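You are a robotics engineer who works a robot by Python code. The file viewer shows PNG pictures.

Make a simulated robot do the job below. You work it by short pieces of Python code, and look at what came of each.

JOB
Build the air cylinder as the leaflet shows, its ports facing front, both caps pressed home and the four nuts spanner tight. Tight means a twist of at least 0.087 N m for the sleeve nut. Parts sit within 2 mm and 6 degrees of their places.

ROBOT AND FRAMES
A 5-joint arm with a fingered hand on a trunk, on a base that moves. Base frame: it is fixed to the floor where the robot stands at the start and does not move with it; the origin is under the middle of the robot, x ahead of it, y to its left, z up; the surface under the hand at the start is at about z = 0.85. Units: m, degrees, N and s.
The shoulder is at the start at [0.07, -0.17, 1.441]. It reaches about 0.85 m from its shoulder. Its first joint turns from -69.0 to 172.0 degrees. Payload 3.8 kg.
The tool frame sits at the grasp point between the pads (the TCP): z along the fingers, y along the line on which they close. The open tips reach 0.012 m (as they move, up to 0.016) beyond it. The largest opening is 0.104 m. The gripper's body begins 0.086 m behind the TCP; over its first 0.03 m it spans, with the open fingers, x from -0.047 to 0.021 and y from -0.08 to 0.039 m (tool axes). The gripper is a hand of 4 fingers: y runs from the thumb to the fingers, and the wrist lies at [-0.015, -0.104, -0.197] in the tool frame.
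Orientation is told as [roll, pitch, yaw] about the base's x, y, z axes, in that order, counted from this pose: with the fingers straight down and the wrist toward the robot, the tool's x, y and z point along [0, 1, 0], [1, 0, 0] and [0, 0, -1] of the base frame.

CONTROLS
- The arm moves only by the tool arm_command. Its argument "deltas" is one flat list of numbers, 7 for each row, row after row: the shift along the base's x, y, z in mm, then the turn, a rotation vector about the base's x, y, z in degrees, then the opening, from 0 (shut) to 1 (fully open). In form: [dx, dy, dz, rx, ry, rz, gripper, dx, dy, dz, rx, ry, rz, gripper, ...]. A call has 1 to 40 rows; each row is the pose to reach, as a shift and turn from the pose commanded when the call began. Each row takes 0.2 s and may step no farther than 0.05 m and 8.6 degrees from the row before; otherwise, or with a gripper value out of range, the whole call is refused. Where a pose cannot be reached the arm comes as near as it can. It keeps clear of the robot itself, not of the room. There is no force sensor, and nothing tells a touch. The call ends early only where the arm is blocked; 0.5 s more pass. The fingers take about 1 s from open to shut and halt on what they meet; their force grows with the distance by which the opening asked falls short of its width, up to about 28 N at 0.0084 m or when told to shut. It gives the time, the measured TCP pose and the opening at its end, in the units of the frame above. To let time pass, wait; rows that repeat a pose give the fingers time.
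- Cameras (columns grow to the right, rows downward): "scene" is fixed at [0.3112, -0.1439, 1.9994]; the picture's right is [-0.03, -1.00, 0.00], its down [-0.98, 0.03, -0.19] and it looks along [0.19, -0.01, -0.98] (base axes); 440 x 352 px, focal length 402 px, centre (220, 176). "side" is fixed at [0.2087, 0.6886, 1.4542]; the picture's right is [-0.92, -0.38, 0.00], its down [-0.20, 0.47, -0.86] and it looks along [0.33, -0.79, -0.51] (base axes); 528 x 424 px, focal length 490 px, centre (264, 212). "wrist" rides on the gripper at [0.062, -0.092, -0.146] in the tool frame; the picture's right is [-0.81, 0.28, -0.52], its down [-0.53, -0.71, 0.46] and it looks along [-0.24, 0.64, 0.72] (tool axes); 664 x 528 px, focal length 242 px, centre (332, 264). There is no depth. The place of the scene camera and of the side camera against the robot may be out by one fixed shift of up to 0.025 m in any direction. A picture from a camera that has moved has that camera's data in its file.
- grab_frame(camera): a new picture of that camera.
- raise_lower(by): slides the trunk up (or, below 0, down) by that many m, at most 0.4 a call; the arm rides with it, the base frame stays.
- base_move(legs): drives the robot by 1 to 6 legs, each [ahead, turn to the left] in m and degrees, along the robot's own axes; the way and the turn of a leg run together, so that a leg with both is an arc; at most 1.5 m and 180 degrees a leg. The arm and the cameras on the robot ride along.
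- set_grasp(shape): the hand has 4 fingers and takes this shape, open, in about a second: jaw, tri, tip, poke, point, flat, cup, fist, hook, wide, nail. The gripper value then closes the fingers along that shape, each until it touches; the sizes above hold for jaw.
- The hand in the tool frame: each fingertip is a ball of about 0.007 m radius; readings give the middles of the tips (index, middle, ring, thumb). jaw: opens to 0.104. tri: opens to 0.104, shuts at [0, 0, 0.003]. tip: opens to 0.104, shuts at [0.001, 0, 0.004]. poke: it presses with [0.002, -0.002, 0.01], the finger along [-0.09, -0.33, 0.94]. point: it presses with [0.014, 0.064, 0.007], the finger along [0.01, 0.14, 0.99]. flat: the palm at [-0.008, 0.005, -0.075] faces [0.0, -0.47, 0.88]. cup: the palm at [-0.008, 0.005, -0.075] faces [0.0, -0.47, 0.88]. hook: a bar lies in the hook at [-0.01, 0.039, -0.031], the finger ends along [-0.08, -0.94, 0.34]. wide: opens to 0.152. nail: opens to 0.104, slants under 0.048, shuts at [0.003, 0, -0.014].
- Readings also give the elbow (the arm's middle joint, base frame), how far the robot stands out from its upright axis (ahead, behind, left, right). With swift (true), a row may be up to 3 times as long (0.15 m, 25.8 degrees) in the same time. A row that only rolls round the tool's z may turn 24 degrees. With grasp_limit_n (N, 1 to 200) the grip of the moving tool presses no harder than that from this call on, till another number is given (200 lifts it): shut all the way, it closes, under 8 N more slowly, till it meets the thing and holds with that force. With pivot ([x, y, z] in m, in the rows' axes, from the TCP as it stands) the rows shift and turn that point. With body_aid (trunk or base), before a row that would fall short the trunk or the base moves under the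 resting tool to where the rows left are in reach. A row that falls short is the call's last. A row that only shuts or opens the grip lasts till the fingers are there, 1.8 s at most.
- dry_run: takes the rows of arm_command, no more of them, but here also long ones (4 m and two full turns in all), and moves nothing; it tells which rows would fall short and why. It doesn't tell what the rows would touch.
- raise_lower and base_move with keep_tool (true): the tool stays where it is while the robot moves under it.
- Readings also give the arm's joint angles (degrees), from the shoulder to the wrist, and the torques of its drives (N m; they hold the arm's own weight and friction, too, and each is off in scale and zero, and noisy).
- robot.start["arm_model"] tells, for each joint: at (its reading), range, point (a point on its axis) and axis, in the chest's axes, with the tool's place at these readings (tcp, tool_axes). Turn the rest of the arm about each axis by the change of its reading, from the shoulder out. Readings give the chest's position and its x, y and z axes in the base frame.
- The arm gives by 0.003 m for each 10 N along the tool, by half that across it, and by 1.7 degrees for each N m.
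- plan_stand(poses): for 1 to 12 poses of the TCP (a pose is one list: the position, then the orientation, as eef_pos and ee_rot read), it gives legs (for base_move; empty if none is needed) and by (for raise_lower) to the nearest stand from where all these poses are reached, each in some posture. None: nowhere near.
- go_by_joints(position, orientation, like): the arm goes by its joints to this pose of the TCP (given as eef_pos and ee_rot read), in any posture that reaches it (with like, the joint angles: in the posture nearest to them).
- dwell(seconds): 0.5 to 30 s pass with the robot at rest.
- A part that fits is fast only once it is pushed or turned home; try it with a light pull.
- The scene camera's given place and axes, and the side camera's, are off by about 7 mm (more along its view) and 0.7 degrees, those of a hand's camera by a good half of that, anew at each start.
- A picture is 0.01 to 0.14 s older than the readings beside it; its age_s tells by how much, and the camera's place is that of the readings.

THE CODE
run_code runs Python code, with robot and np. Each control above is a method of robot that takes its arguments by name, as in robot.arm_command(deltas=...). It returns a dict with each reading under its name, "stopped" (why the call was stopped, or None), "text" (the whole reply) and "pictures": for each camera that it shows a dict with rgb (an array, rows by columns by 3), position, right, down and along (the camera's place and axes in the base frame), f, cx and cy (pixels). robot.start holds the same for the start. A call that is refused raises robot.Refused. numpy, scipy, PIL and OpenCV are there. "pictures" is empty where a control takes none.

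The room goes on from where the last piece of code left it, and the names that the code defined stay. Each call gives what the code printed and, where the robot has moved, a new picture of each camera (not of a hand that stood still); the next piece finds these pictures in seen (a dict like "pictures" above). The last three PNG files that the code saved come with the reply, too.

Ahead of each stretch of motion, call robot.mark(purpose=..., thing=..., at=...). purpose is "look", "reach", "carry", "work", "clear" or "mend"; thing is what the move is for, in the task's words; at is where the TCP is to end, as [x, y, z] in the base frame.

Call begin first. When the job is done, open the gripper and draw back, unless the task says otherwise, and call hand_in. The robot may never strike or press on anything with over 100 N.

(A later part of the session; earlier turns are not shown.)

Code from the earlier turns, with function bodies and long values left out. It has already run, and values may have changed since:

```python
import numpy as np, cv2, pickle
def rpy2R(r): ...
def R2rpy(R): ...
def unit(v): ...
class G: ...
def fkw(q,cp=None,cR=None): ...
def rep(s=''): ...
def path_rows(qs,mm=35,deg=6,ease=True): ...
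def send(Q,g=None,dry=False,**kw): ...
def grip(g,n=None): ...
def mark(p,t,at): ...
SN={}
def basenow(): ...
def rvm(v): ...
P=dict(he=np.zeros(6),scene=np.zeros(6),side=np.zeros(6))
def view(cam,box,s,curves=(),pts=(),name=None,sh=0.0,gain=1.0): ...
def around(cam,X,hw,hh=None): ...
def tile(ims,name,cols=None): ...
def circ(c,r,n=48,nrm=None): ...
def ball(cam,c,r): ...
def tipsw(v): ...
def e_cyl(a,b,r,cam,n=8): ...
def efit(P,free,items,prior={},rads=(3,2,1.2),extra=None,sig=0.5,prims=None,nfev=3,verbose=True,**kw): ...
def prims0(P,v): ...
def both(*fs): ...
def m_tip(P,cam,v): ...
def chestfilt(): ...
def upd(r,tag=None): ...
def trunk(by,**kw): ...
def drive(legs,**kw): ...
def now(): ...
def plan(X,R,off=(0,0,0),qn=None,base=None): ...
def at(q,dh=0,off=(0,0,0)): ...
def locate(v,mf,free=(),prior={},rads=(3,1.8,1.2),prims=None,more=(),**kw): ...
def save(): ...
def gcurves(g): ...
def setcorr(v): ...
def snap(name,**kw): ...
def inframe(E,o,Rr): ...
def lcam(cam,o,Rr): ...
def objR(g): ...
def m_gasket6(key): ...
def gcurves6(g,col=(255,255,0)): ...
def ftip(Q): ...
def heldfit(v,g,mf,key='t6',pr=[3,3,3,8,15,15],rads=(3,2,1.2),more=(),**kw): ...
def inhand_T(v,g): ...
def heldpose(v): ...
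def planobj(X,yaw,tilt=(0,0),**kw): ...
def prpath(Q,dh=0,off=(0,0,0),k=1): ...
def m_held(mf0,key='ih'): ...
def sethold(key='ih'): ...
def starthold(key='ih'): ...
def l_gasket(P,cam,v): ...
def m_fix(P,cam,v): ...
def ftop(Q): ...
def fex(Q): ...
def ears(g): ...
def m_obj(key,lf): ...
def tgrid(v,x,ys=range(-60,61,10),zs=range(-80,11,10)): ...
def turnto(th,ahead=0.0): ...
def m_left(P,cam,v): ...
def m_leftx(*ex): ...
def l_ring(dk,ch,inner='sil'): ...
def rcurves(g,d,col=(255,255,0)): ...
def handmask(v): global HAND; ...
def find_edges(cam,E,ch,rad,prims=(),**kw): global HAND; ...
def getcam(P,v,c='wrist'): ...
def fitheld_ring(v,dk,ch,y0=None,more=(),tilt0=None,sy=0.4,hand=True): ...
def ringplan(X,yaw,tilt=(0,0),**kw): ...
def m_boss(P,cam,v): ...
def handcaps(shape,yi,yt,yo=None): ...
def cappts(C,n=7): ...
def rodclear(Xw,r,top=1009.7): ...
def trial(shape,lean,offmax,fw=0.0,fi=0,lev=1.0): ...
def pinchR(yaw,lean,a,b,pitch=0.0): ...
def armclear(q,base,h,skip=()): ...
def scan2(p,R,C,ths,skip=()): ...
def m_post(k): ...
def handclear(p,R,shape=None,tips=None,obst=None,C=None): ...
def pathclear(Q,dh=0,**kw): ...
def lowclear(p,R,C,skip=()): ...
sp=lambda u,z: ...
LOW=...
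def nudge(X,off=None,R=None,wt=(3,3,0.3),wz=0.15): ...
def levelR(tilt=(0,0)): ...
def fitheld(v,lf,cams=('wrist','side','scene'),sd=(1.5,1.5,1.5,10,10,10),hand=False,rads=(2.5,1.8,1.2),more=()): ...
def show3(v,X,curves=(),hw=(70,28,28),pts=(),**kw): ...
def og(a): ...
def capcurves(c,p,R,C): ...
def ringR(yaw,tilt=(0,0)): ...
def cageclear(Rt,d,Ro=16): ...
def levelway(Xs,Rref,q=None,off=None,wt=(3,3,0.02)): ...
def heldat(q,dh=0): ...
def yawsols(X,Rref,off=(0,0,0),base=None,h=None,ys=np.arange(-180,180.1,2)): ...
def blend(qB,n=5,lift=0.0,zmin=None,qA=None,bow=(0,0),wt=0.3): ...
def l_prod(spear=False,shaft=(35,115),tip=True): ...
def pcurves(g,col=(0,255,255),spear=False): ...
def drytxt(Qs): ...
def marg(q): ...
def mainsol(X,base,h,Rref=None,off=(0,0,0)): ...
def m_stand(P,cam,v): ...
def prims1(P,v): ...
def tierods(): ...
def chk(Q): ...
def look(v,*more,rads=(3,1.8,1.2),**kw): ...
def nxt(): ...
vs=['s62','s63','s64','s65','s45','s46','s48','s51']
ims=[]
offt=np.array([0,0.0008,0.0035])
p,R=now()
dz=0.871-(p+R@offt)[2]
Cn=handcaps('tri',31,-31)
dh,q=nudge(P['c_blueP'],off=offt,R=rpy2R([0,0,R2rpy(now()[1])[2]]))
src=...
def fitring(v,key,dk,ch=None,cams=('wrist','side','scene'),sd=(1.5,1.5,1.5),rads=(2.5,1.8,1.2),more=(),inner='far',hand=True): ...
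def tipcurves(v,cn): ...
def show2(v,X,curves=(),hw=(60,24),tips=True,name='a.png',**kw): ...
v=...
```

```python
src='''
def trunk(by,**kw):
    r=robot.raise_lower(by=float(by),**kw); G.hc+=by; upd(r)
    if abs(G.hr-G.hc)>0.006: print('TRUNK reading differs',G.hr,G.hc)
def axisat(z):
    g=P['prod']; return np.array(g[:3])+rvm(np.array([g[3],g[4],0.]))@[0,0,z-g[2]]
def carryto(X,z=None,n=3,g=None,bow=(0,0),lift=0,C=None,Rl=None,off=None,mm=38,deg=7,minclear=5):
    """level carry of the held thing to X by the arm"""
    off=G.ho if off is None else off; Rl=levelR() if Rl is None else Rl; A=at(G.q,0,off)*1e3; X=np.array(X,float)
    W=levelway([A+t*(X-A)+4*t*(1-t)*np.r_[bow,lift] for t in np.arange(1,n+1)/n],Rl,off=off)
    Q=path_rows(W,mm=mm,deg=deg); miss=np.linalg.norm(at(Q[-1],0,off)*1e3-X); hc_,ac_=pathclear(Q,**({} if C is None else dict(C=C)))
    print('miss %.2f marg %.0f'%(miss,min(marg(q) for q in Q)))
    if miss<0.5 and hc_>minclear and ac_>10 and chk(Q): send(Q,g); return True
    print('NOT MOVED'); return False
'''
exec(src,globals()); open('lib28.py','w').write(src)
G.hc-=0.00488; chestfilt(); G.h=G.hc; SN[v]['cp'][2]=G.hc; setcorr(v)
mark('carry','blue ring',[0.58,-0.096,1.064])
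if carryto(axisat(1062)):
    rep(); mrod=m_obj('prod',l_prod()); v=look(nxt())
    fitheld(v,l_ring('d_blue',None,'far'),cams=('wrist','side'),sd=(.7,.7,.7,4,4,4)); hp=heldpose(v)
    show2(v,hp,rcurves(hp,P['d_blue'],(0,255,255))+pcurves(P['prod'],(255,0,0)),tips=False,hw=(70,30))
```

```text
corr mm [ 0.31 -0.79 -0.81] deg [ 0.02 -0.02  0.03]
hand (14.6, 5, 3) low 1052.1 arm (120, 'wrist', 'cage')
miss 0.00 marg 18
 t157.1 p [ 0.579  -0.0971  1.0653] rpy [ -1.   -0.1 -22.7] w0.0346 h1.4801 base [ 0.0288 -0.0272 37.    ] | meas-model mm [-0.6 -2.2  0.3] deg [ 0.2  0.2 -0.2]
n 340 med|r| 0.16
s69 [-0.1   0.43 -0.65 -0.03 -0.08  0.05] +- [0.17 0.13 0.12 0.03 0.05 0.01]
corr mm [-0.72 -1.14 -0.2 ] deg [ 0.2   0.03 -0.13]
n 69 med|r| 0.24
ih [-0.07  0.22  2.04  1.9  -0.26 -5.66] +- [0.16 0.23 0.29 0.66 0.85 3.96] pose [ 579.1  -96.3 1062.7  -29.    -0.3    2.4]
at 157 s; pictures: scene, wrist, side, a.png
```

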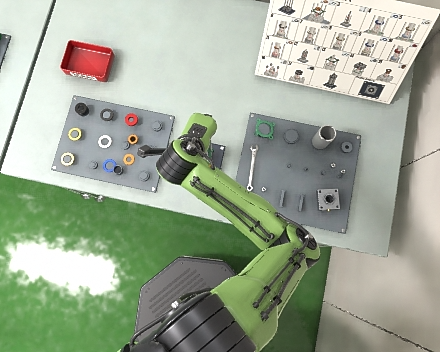

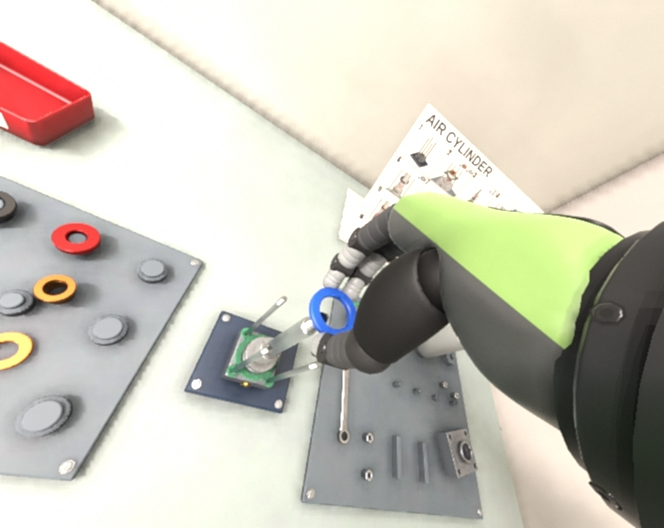

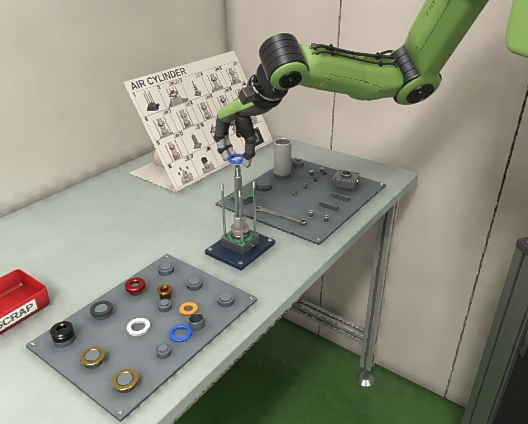

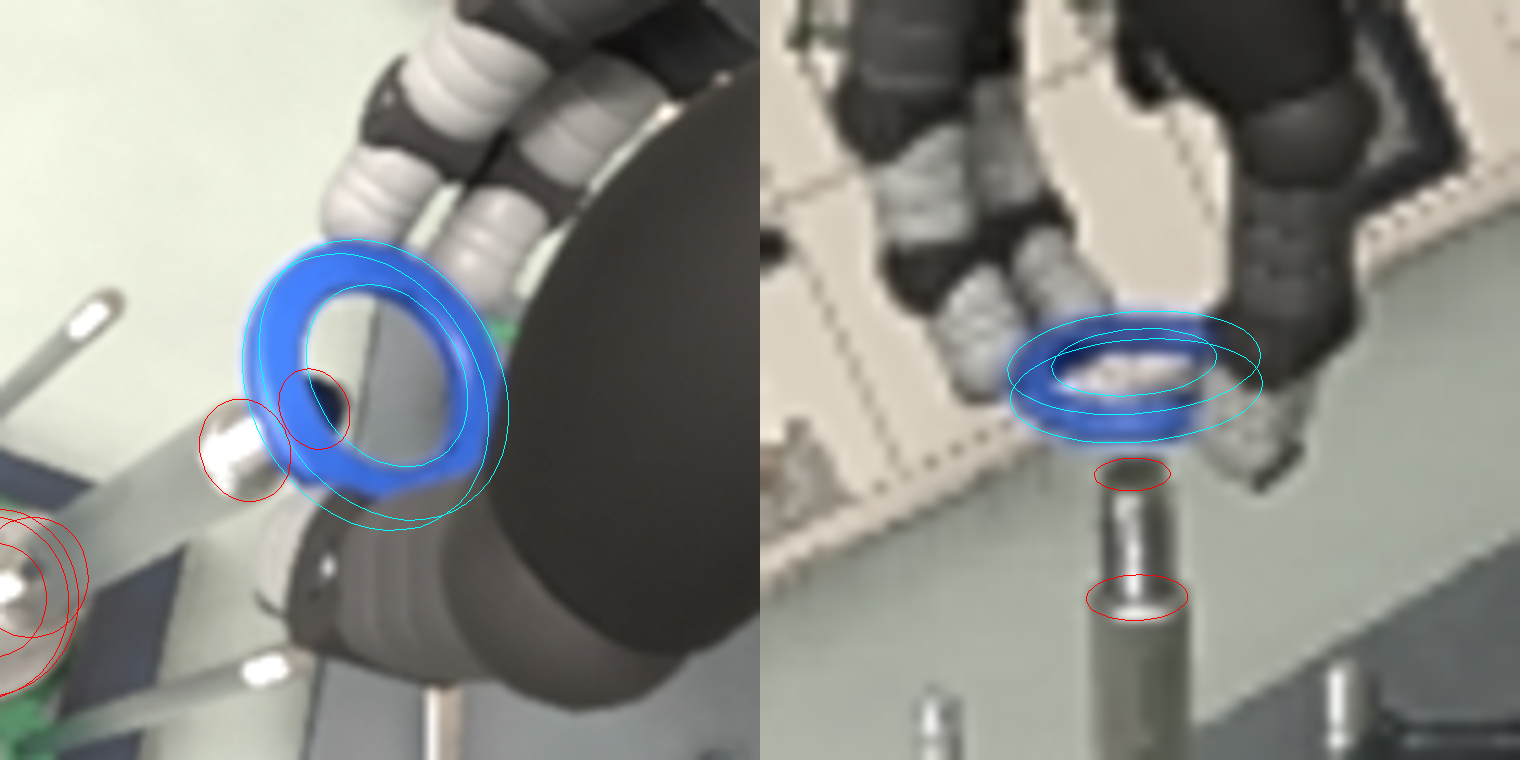

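```python
fitheld(v,l_ring('d_blue',None,'far'),cams=('wrist','side'),sd=(.7,.7,.7,4,4,4),more=[('s68','wrist'),('s68','side')])
Cr=handcaps('tri',27,-28)
for yaw in (-14,-18,-22.7):
    Rt=rpy2R([0,0,yaw]); print(yaw,[(z,handclear((axisat(z)-Rt@G.ho*1e3)*1e-3,Rt,C=Cr)[0]) for z in (1020,1012,1005,1000,995,990,985)])
for h in (1.485,1.47):
    print(h,[(z,(lambda s:None if s is None else round(s[0],1))(mainsol(axisat(z),basenow(),h))) for z in (1062,1040,1020,1000,980)])
```

```text
n 144 med|r| 0.21
ih [ 0.04  0.15  2.15  0.25  0.42 -0.2 ] +- [0.14 0.15 0.2  0.55 0.54 1.99] pose [ 579.1  -96.1 1062.6  -34.4   -0.2    0.6]
-14 [(1020, (7.3, 3, 3)), (1012, (4.5, 3, 3)), (1005, (4.5, 3, 3)), (1000, (4.5, 3, 3)), (995, (4.5, 3, 3)), (990, (4.5, 3, 3)), (985, (2.0, 3, 8))]
-18 [(1020, (5.8, 3, 3)), (1012, (2.6, 3, 3)), (1005, (2.5, 3, 3)), (1000, (2.5, 3, 3)), (995, (2.5, 3, 3)), (990, (2.6, 3, 3)), (985, (2.4, 3, 8))]
-22.7 [(1020, (4.2, 3, 3)), (1012, (0.3, 3, 3)), (1005, (0.2, 3, 3)), (1000, (0.2, 3, 3)), (995, (0.3, 3, 3)), (990, (0.3, 3, 3)), (985, (0.3, 3, 3))]
1.485 [(1062, np.float64(-24.0)), (1040, np.float64(-19.4)), (1020, np.float64(-15.3)), (1000, np.float64(-11.5)), (980, np.float64(-8.0))]
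1.47 [(1062, np.float64(-27.1)), (1040, np.float64(-22.5)), (1020, np.float64(-18.4)), (1000, np.float64(-14.3)), (980, np.float64(-10.6))]
at 157 s; pictures: none, as the robot has not moved
```

```python
src='''
def thread(z,Rl=None,C=None,mm=22,minclear=1.5):
    Rl=levelR() if Rl is None else Rl; z0=at(G.q,0,G.ho)[2]*1e3
    W=levelway([axisat(a) for a in np.linspace(z0,z,5)[1:]],Rl); Q=path_rows(W,mm=mm,deg=5); hc_,ac_=pathclear(Q,**({} if C is None else dict(C=C)))
    print(heldat(Q[-1]).round(1))
    if hc_>minclear and chk(Q): send(Q); return True
    print('NOT MOVED'); return False
def relfit(v,dk,ch=None,sd=(.5,.5,.5,2,2,2),cams=('wrist',),shaft=(35,70)):
    """ring and piston rod in the same picture"""
    fitheld(v,l_ring(dk,ch,'far'),cams=cams,sd=sd); hp=heldpose(v); d=hp[:2]-axisat(hp[2])[:2]; print('off axis',d.round(2)); return hp,d
def m_shaft(P,cam,v):
    return [(e_cyl(axisat(940),axisat(1022),7.85,cam,16),None),(e_cyl(axisat(1029),axisat(1044),5.8,cam,5),None)]
'''
exec(src,globals()); open('lib29.py','w').write(src)
mark('carry','blue ring',[0.58,-0.096,0.994])
if thread(992,C=Cr):
    rep(); v=look(nxt(),m_shaft); hp,d=relfit(v,'d_blue')
    show2(v,hp,rcurves(hp,P['d_blue'],(0,255,255))+pcurves(P['prod'],(255,0,0))+[(circ(axisat(hp[2])*1e-3,0.00785),(255,0,0))],tips=False,hw=(70,30))
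```

```text
hand (1.9, 0, 0) low 983.3 arm (50, 'wrist', 'cage')
[580.2 -95.9 992.    0.   -8.3]
 t158.7 p [ 0.5808 -0.0969  0.9954] rpy [-0.8 -0.5 -8.3] w0.0346 h1.4801 base [ 0.0288 -0.0272 37.    ] | meas-model mm [ 0.1 -2.2  1.1] deg [-0.1  0.3 -0.2]
n 344 med|r| 0.17
s70 [-0.18  0.09 -0.73  0.03 -0.03 -0.01] +- [0.12 0.08 0.09 0.02 0.04 0.02]
corr mm [ 0.13 -1.98  0.  ] deg [-0.08  0.29 -0.22]
n 25 med|r| 0.28
ih [-0.07  0.18  2.35  0.65  0.44 -0.19] +- [0.19 0.27 0.41 0.89 1.47 2.  ] pose [581.  -96.8 992.  -20.2  -0.2   0.6]
off axis [ 0.85 -0.97]
at 159 s; pictures: scene, wrist, side, a.png
```

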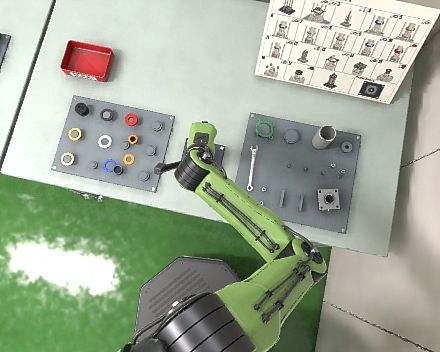

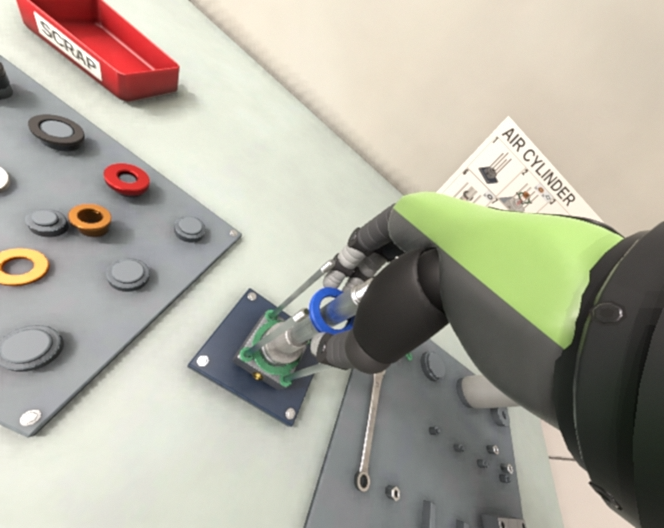

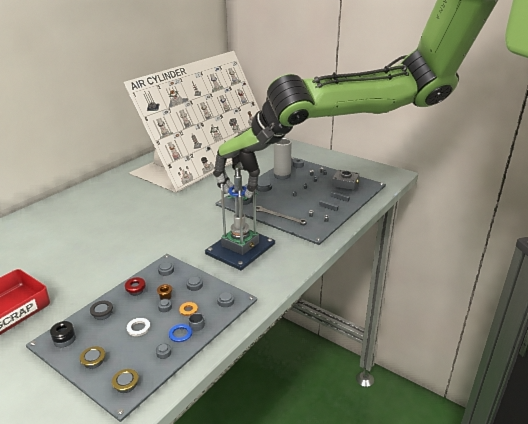

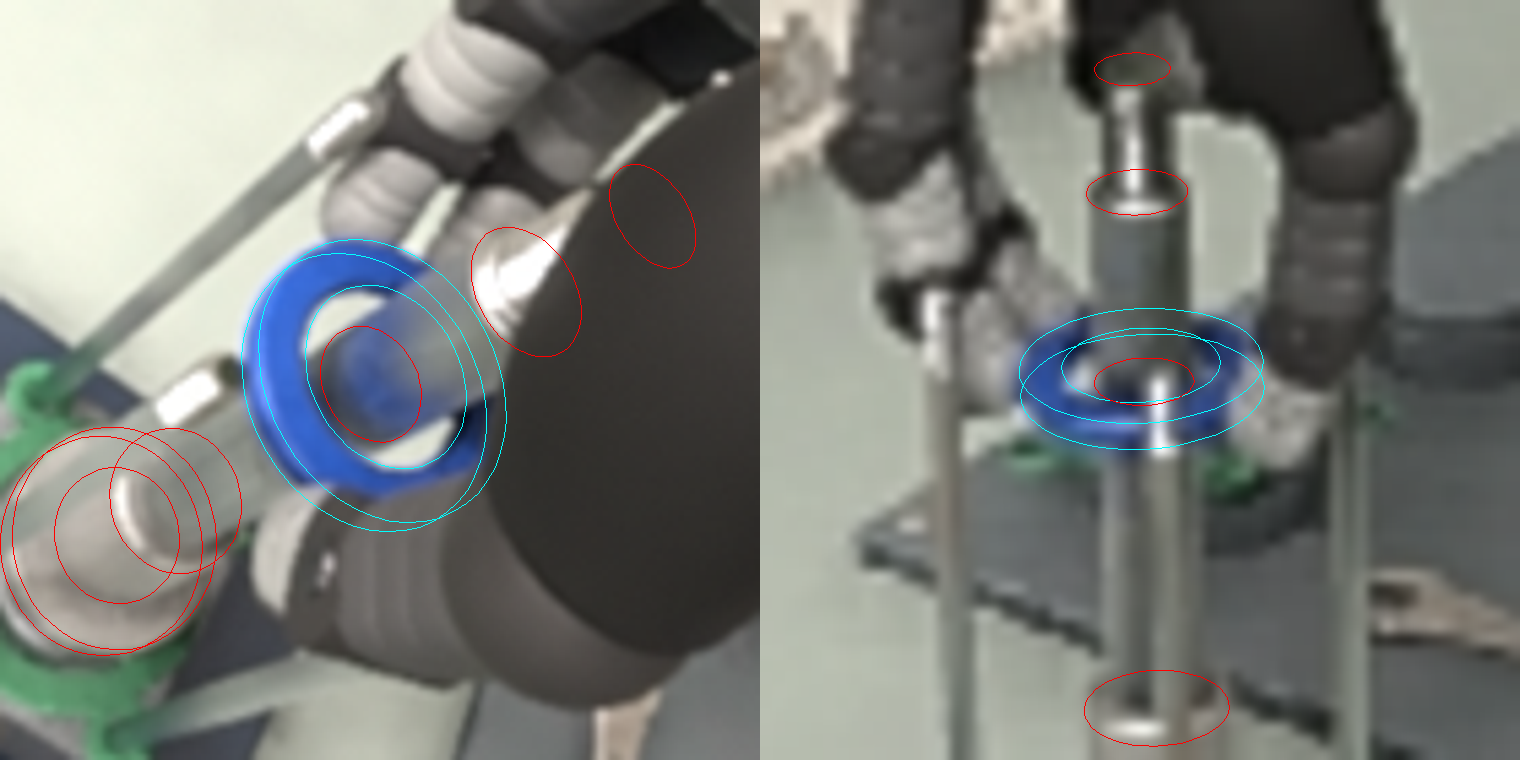

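```python
G.dpfx=G.dp.copy()
q=levelway([axisat(992)],levelR())[0]; mark('carry','blue ring',at(q)); send([q])
v=look(nxt(),m_shaft); hp,d=relfit(v,'d_blue')
if np.linalg.norm(d)<0.9:
    mark('clear','blue ring',now()[0]); grip(0.385); print(G.tips*1e3)
    v=look(nxt(),m_shaft)
    show2(v,axisat(925),(),tips=False,hw=(45,22),sh=0.5)
```

```text
n 370 med|r| 0.18
s71 [ 0.94 -0.55 -0.   -0.07 -0.07  0.02] +- [0.12 0.08 0.09 0.02 0.04 0.02]
corr mm [-0.12 -1.85  0.8 ] deg [ 0.29 -0.05 -0.18]
n 23 med|r| 0.28
ih [-0.12  0.32  2.5   0.66  0.29 -0.19] +- [0.2  0.27 0.41 0.9  1.49 2.  ] pose [580.1 -95.8 992.7 -18.7   0.2  -0.3]
off axis [-0.12  0.07]
[[  9.2  27.1   3.7]
 [ -8.8  27.3   4.8]
 [-25.   -7.  -57.3]
 [ -0.2 -27.6   3. ]]
n 380 med|r| 0.18
s72 [ 1.02 -0.46 -0.05 -0.05 -0.01  0.01] +- [0.12 0.08 0.09 0.02 0.04 0.02]
corr mm [-0.1  -1.69  0.69] deg [ 0.32  0.01 -0.2 ]
at 161 s; pictures: scene, wrist, side, a.png
```

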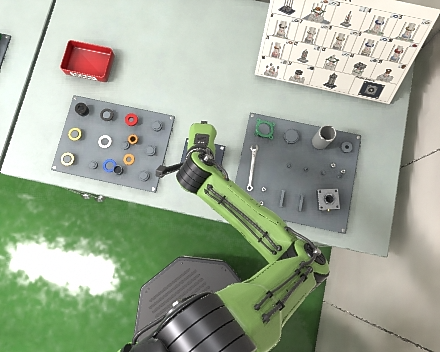

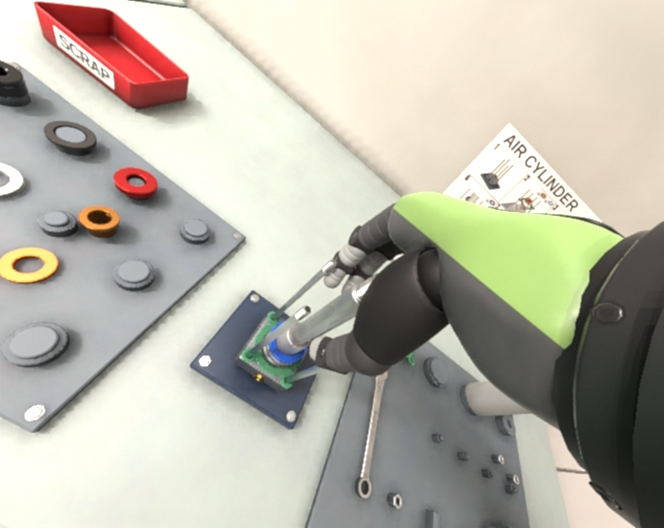

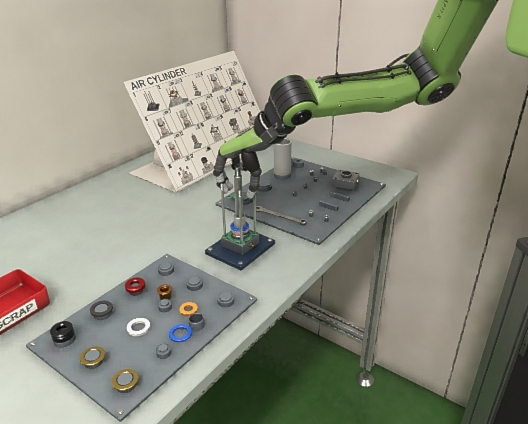

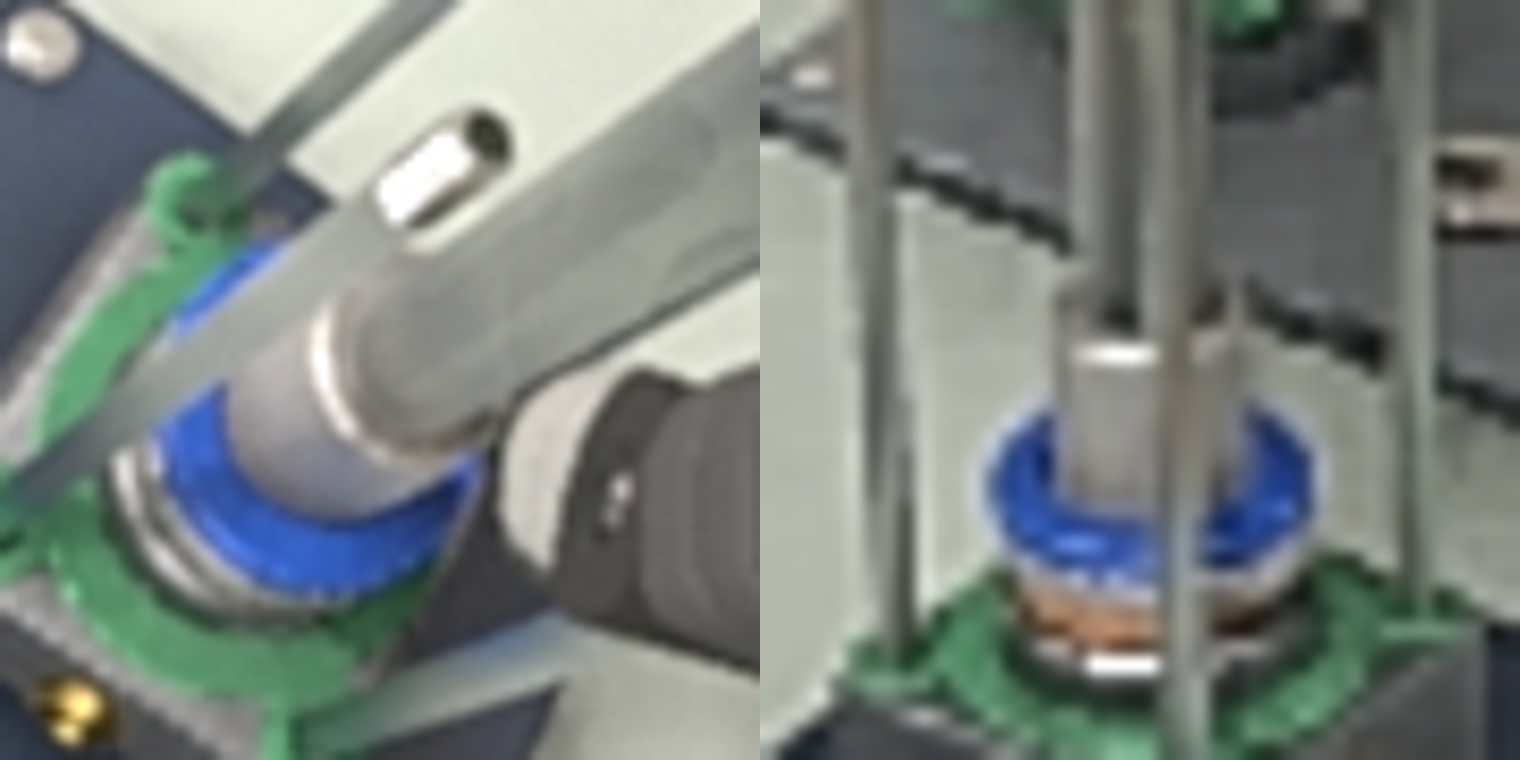

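```python
P['t5']=np.r_[580.3,-95.9,909.8,0,0]; fitring(v,'t5','d_blue','blue',cams=('wrist','side'),sd=(1,1,2,5,5),inner=None)
src='''
def leave_to(X,g,off,z=1064,C=None,shape_=None):
    """up the rod, then level across to above X"""
    Rl=rpy2R([0,0,R2rpy(now()[1])[2]]); z0=at(G.q,0,G.ho)[2]*1e3; Rn=now()[1]
    up=[axisat(a) for a in np.arange(z0+18,1052,18)]
    W=levelway(up,Rn) if up else []; A=axisat(z); B=np.r_[X[:2],z]; n=max(2,int(np.linalg.norm(B-A)/70))
    W+=levelway([A+unit(B-A)*4]+[A+t*(B-A)+[0,0,16*t*(1-t)] for t in np.arange(1,n+1)/n],Rl,q=W[-1] if W else G.q,off=off)
    Q=path_rows(W,mm=34,deg=7); hc_,ac_=pathclear(Q,**({} if C is None else dict(C=C))); miss=np.linalg.norm(at(Q[-1],0,off)*1e3-B)
    zs=np.array([at(q,0,off)[2]*1e3 for q in Q]); i0=int(np.argmax(zs>1056)); gs=np.r_[np.full(i0,G.g),np.linspace(G.g,g,min(3,len(Q)-i0)+1)[1:]]; gs=np.r_[gs,np.full(len(Q)-len(gs),g)]
    if abs(g-G.g)<0.09: gs=np.where(np.arange(len(Q))>=i0,g,G.g)
    print('miss %.2f marg %.0f'%(miss,min(marg(q) for q in Q)))
    if miss<0.5 and hc_>1.0 and ac_>10 and chk(Q): send(Q,gs); return True
    print('NOT MOVED'); return False
def descend(X,off,skip,C,bias=-0.0017,tol=1.0):
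    cur=at(G.q,0,off)*1e3; q=G.q; dh=(X[2]-cur[2])*1e-3
    if np.linalg.norm(cur[:2]-X[:2])>tol: dh,q=nudge(X,off=off,R=rpy2R([0,0,R2rpy(now()[1])[2]]))
    p=at(q,dh); R=G.dR@fkw(q)[1]; lc=lowclear(p,R,C,skip=skip); ac=armclear(q,basenow(),G.hc+dh); hc_=handclear(p,R,C=C); print(lc,ac,hc_)
    if lc[0][0]<G.minlow or ac[0]<10 or hc_[0][0]<5: print('NOT MOVED'); return False
    if q is not G.q: send([q])
    trunk(dh+bias); return True
'''
exec(src,globals()); open('lib30.py','w').write(src); G.minlow=1.5
P['d_brass']=np.array([19.0,12.5,2.3]); P['c_brassA']=np.r_[662.6,279.9,869.7]; P['c_brassB']=np.r_[586.9,298.8,869.7]
key='brassA'; X0=P['c_'+key]
mark('reach','brass ring',X0*1e-3+[0,0,0.0035])
if leave_to(X0,0.46,offt,C=Cr):
    v=look(nxt())
    if descend(X0,offt,(key,),Cn):
        rep(); G.skip=(key,); v=look(nxt()); fitring(v,'c_'+key,'d_brass',cams=('wrist','side')); print((now()[0]+now()[1]@offt)*1e3); print(tipsw(v)[:,2]*1e3)
        show2(v,X0,rcurves(P['c_'+key],P['d_brass'],(0,255,255)))
```

```text
n 39 med|r| 0.24
t5 [580.37 -95.36 910.81  -3.85   0.47] +- [0.24 0.31 0.55 1.89 1.9 ]
hand (2.1, 0, 0) low 997.6 arm (64, 'wrist', 'cage')
miss 0.02 marg 12
n 309 med|r| 0.32
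s73 [ 0.76 -1.07 -1.38 -0.03 -0.   -0.02] +- [0.27 0.27 0.19 0.07 0.07 0.04]
corr mm [ 0.94 -1.28 -0.87] deg [ 0.07 -0.19 -0.  ]
nudge: turn [-0.   -0.   -0.43] dz 0.0 miss [0.01 0.  ]
[(2.9, 'ltray', 0), (10.4, 'table', 0)] (111, 'wrist', 'table') ((237.0, 1, 16), 862.4)
 t167.4 p [0.6615 0.2811 0.8743] rpy [ 0.2  0.3 40. ] w0.0459 h1.2857 base [ 0.0288 -0.0272 37.    ] | meas-model mm [0.4 0.4 1.9] deg [ 0.   0.2 -0. ]
n 160 med|r| 0.19
s74 [ 0.48 -2.12 -0.63  0.    0.05 -0.02] +- [0.05 0.05 0.1  0.06 0.06 0.03]
corr mm [ 0.87 -1.84  0.91] deg [ 0.    0.2  -0.05]
n 72 med|r| 0.32
c_brassA [662.87 278.95 870.35] +- [0.22 0.12 0.28]
[662.5525 279.3506 869.7764]
[869.4246 869.0599 928.9316 869.9744]
at 167 s; pictures: scene, wrist, side, a.png
```

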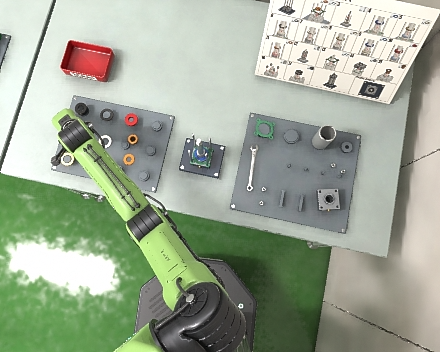

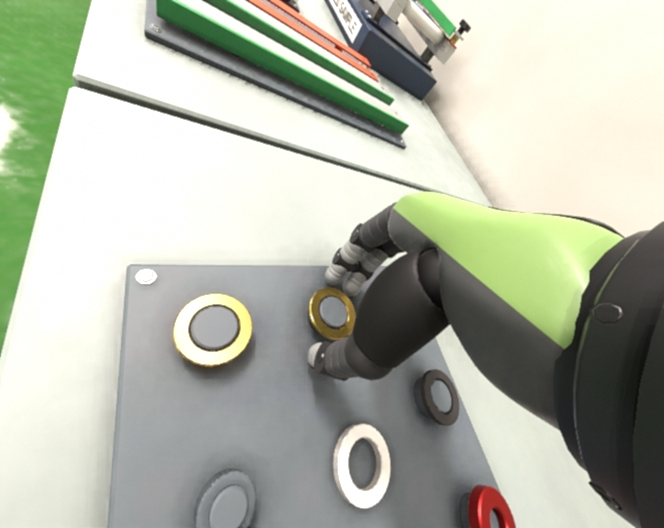

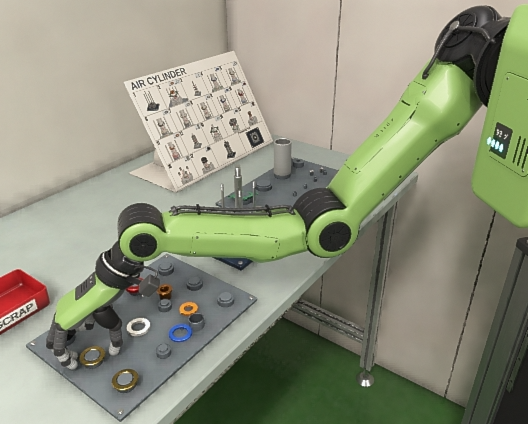

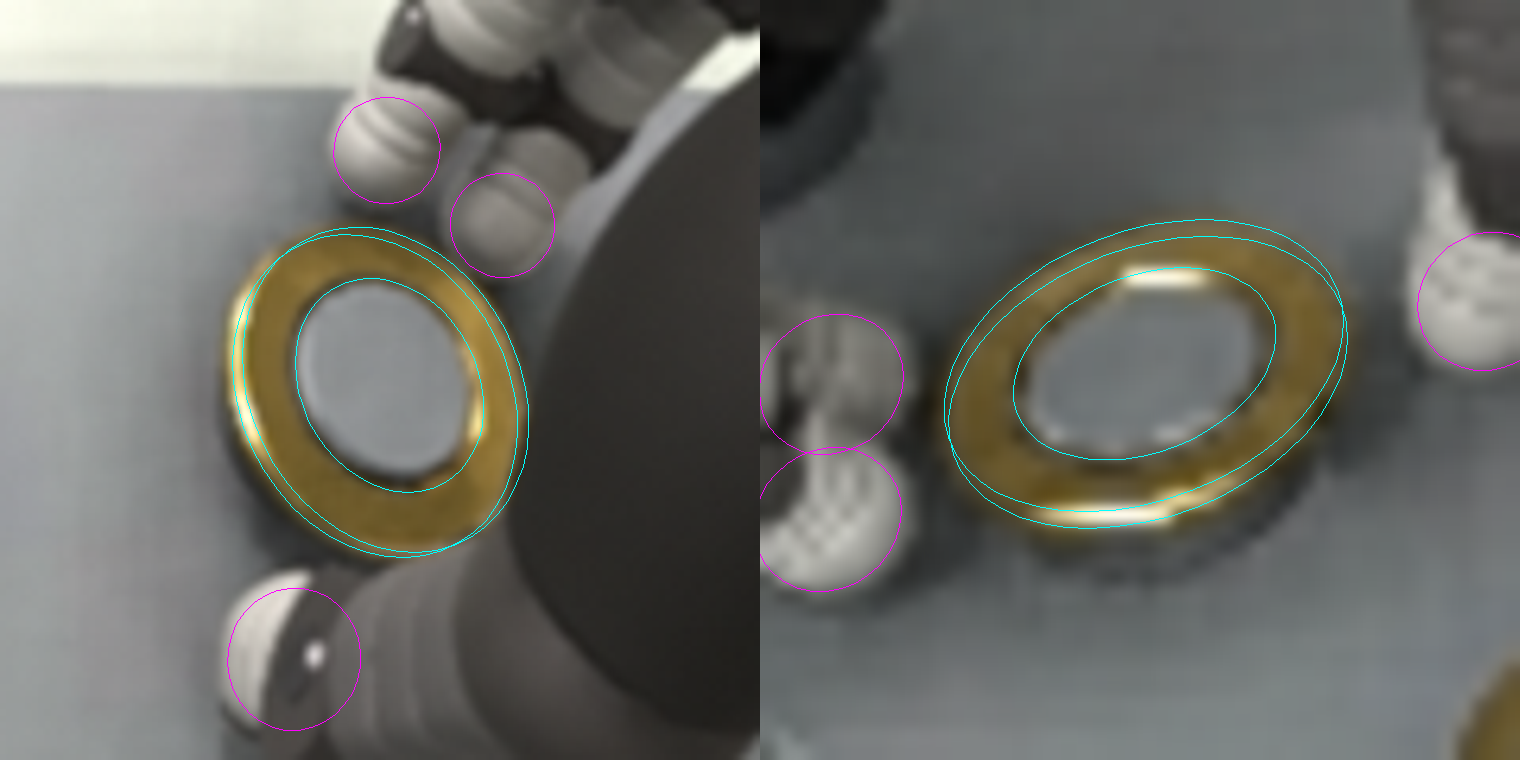

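```python
src='''
def takeup(key,dk,name,g=0.28,n=2.5,wmin=0.031,ch=None,h=1.48):
    mark('reach',name,now()[0]); grip(g,n); print((G.tips*1e3)[[0,1,3]].ravel(),G.w)
    v=look(nxt()); P['t5']=np.r_[P['c_'+key],0,0]; fitring(v,'t5',dk,ch,cams=('wrist','side'),sd=(1,1,1,5,5),hand=False)
    G.ho,G.hR=inhand_T(v,np.r_[P['t5'][:3],0,P['t5'][3:]]); starthold()
    show2(v,P['t5'],rcurves(P['t5'],P[dk],(0,255,255)),tips=False,name='b.png')
    if G.w<wmin or np.abs(P['t5'][3:]).max()>8: print('CHECK GRIP'); return False
    G.left.discard(key); G.skip=()
    mark('carry',name,now()[0]+[0,0,h-G.hc]); trunk(h-G.hc); print((G.tips*1e3)[[0,1,3]].ravel(),G.w)
    v=look(nxt()); fitheld(v,l_ring(dk,ch,'far'),cams=('wrist','side'),sd=(1.5,1.5,1.5,5,5,5)); G.vup=v
    hp=heldpose(v); show2(v,hp,rcurves(hp,P[dk],(0,255,255)),tips=False); return G.w>wmin
'''
exec(src,globals()); open('lib31.py','w').write(src)
ok=takeup('brassA','d_brass','brass ring'); print(ok); LOW['brassA']=(662.6,279.9,15.5,872)
```

```text
[  8.6  24.5   4.4  -9.2  24.6   3.8   0.3 -23.5   3.9] 0.0332
n 163 med|r| 0.21
s75 [ 0.5  -2.03 -1.    0.    0.09  0.02] +- [0.05 0.05 0.09 0.06 0.06 0.03]
corr mm [ 0.34 -1.72  0.48] deg [-0.01  0.25 -0.  ]
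n 74 med|r| 0.23
t5 [662.78 278.66 869.88   2.35   0.74] +- [0.23 0.11 0.29 0.86 0.59]
[  9.2  23.3   4.   -9.2  24.6   3.8   0.2 -24.8   2.8] 0.0331
n 272 med|r| 0.31
s76 [ 1.24 -0.98 -1.    0.   -0.02 -0.01] +- [0.28 0.27 0.2  0.07 0.07 0.04]
corr mm [ 0.09 -2.28 -1.01] deg [-0.04  0.14 -0.04]
n 72 med|r| 0.17
ih [-0.14 -0.23  2.54  1.2  -3.35  0.08] +- [0.16 0.14 0.21 0.64 0.63 5.  ] pose [ 661.1  278.1 1063.2   -0.1   -1.    -0.6]
True
at 171 s; pictures: scene, wrist, side, b.png, a.png
```

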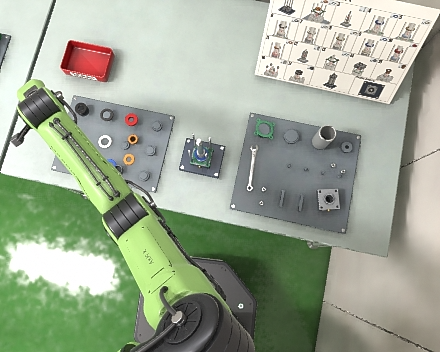

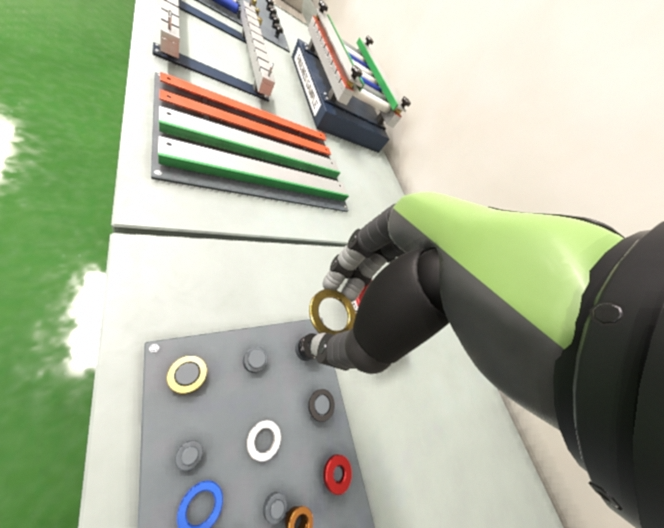

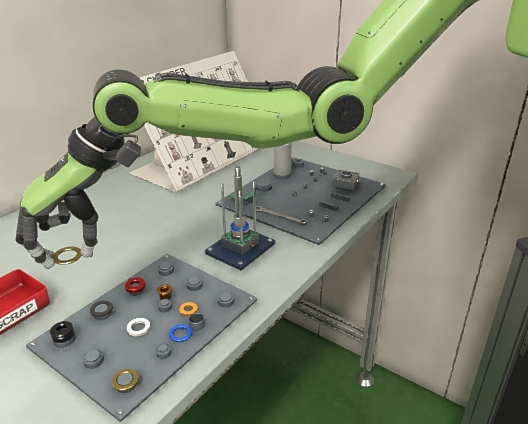

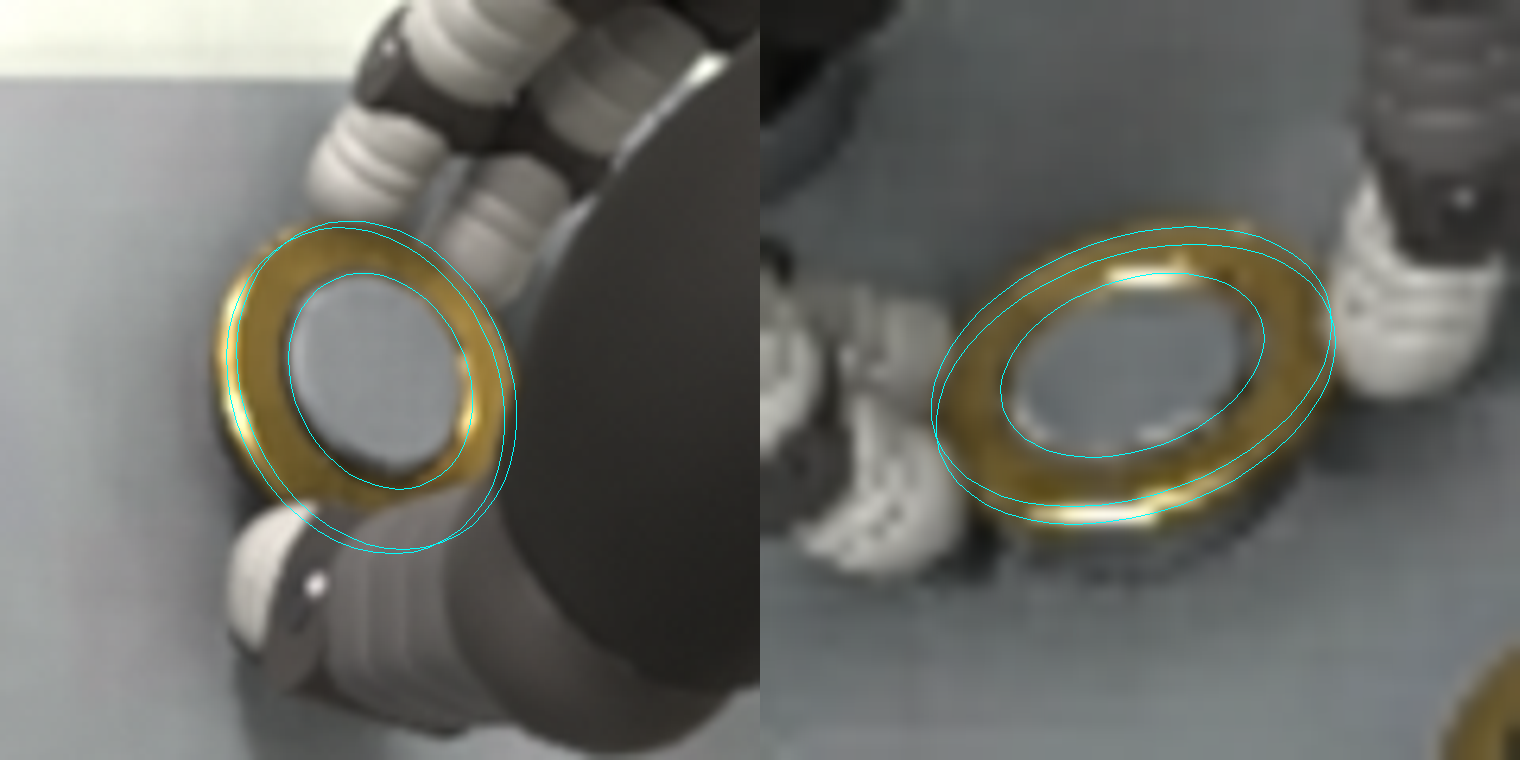

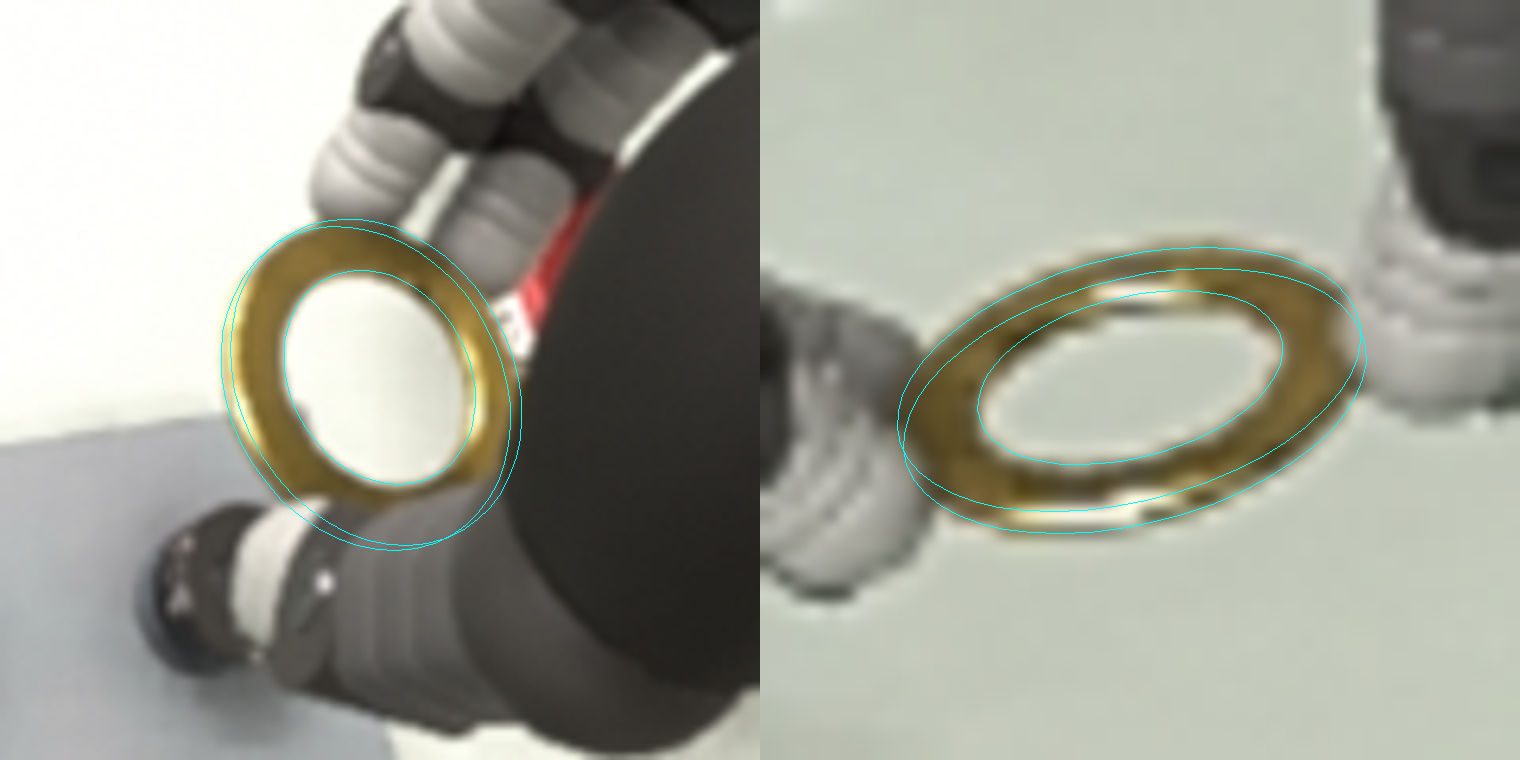

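```python
src='''
def deliver(dk,name,zrel=996,gopen=0.385,ch=None,tol=0.7,zs=925):
    mark('carry',name,[0.58,-0.096,zrel*1e-3+0.003]); G.dp=np.array([-0.5,-1.3,-0.2])*1e-3; G.dR=rvm(np.array([0.2,0.03,-0.13]))
    n=max(3,int(np.linalg.norm(at(G.q,0,G.ho)*1e3-axisat(1062))/60))
    if not carryto(axisat(1062),n=n,lift=4): return False
    v=look(nxt()); fitheld(v,l_ring(dk,ch,'far'),cams=('wrist','side'),sd=(.7,.7,.7,3,3,3),more=[(G.vup,'wrist'),(G.vup,'side')]); hp=heldpose(v)
    if np.linalg.norm(hp[:2]-axisat(hp[2])[:2])>2.5: print('OFF'); return False
    G.dp=G.dp+np.array([0.85,-0.85,0.2])*1e-3
    if not thread(zrel,C=Cr): return False
    v=look(nxt(),m_shaft); hp,d=relfit(v,dk,ch,sd=(.3,.3,.3,1,1,1))
    if np.linalg.norm(d)>tol:
        send(levelway([axisat(zrel)],levelR())); v=look(nxt(),m_shaft); hp,d=relfit(v,dk,ch,sd=(.3,.3,.3,1,1,1))
    show2(v,hp,rcurves(hp,P[dk],(0,255,255))+[(circ(axisat(hp[2])*1e-3,0.00785),(255,0,0))],tips=False,hw=(70,30),name='b.png')
    if np.linalg.norm(d)>1.0: print('OFF'); return False
    mark('clear',name,now()[0]); grip(gopen); v=look(nxt(),m_shaft); show2(v,axisat(zs),(),tips=False,hw=(45,22),sh=0.5); return True
'''
exec(src,globals()); open('lib32.py','w').write(src)
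print(deliver('d_brass','brass ring'))
```

```text
hand (14.0, 5, 3) low 1053.5 arm (119, 'wrist', 'cage')
miss 0.01 marg 12
n 335 med|r| 0.14
s77 [-0.02 -0.46 -0.71 -0.1  -0.12  0.01] +- [0.17 0.14 0.12 0.03 0.05 0.01]
corr mm [-0.89 -1.04 -0.  ] deg [ 0.06 -0.02  0.  ]
n 142 med|r| 0.21
ih [-0.31 -0.26  2.7   1.59 -3.2   0.05] +- [0.11 0.12 0.16 0.45 0.5  3.  ] pose [ 579.6  -95.7 1062.   -66.9    0.2    0.2]
hand (3.7, 0, 0) low 987.8 arm (55, 'wrist', 'cage')
[580.2 -95.9 996.    0.  -12.4]
n 330 med|r| 0.17
s78 [ 0.43 -0.95 -0.12  0.01 -0.04  0.05] +- [0.12 0.09 0.09 0.02 0.05 0.02]
corr mm [-0.18 -1.78  0.28] deg [ 0.04  0.11 -0.09]
n 25 med|r| 0.32
ih [-0.46 -0.24  2.76  2.49 -3.14  0.04] +- [0.15 0.18 0.25 0.7  0.88 1.  ] pose [580.1 -95.9 996.  -52.6   0.2   1. ]
off axis [-0.1  -0.07]
n 329 med|r| 0.16
s79 [ 0.63 -0.66 -0.21  0.04 -0.02  0.06] +- [0.12 0.09 0.09 0.02 0.05 0.02]
corr mm [ 0.14 -1.4   0.23] deg [ 0.09  0.12 -0.17]
True
at 177 s; pictures: scene, wrist, side, b.png, a.png
```

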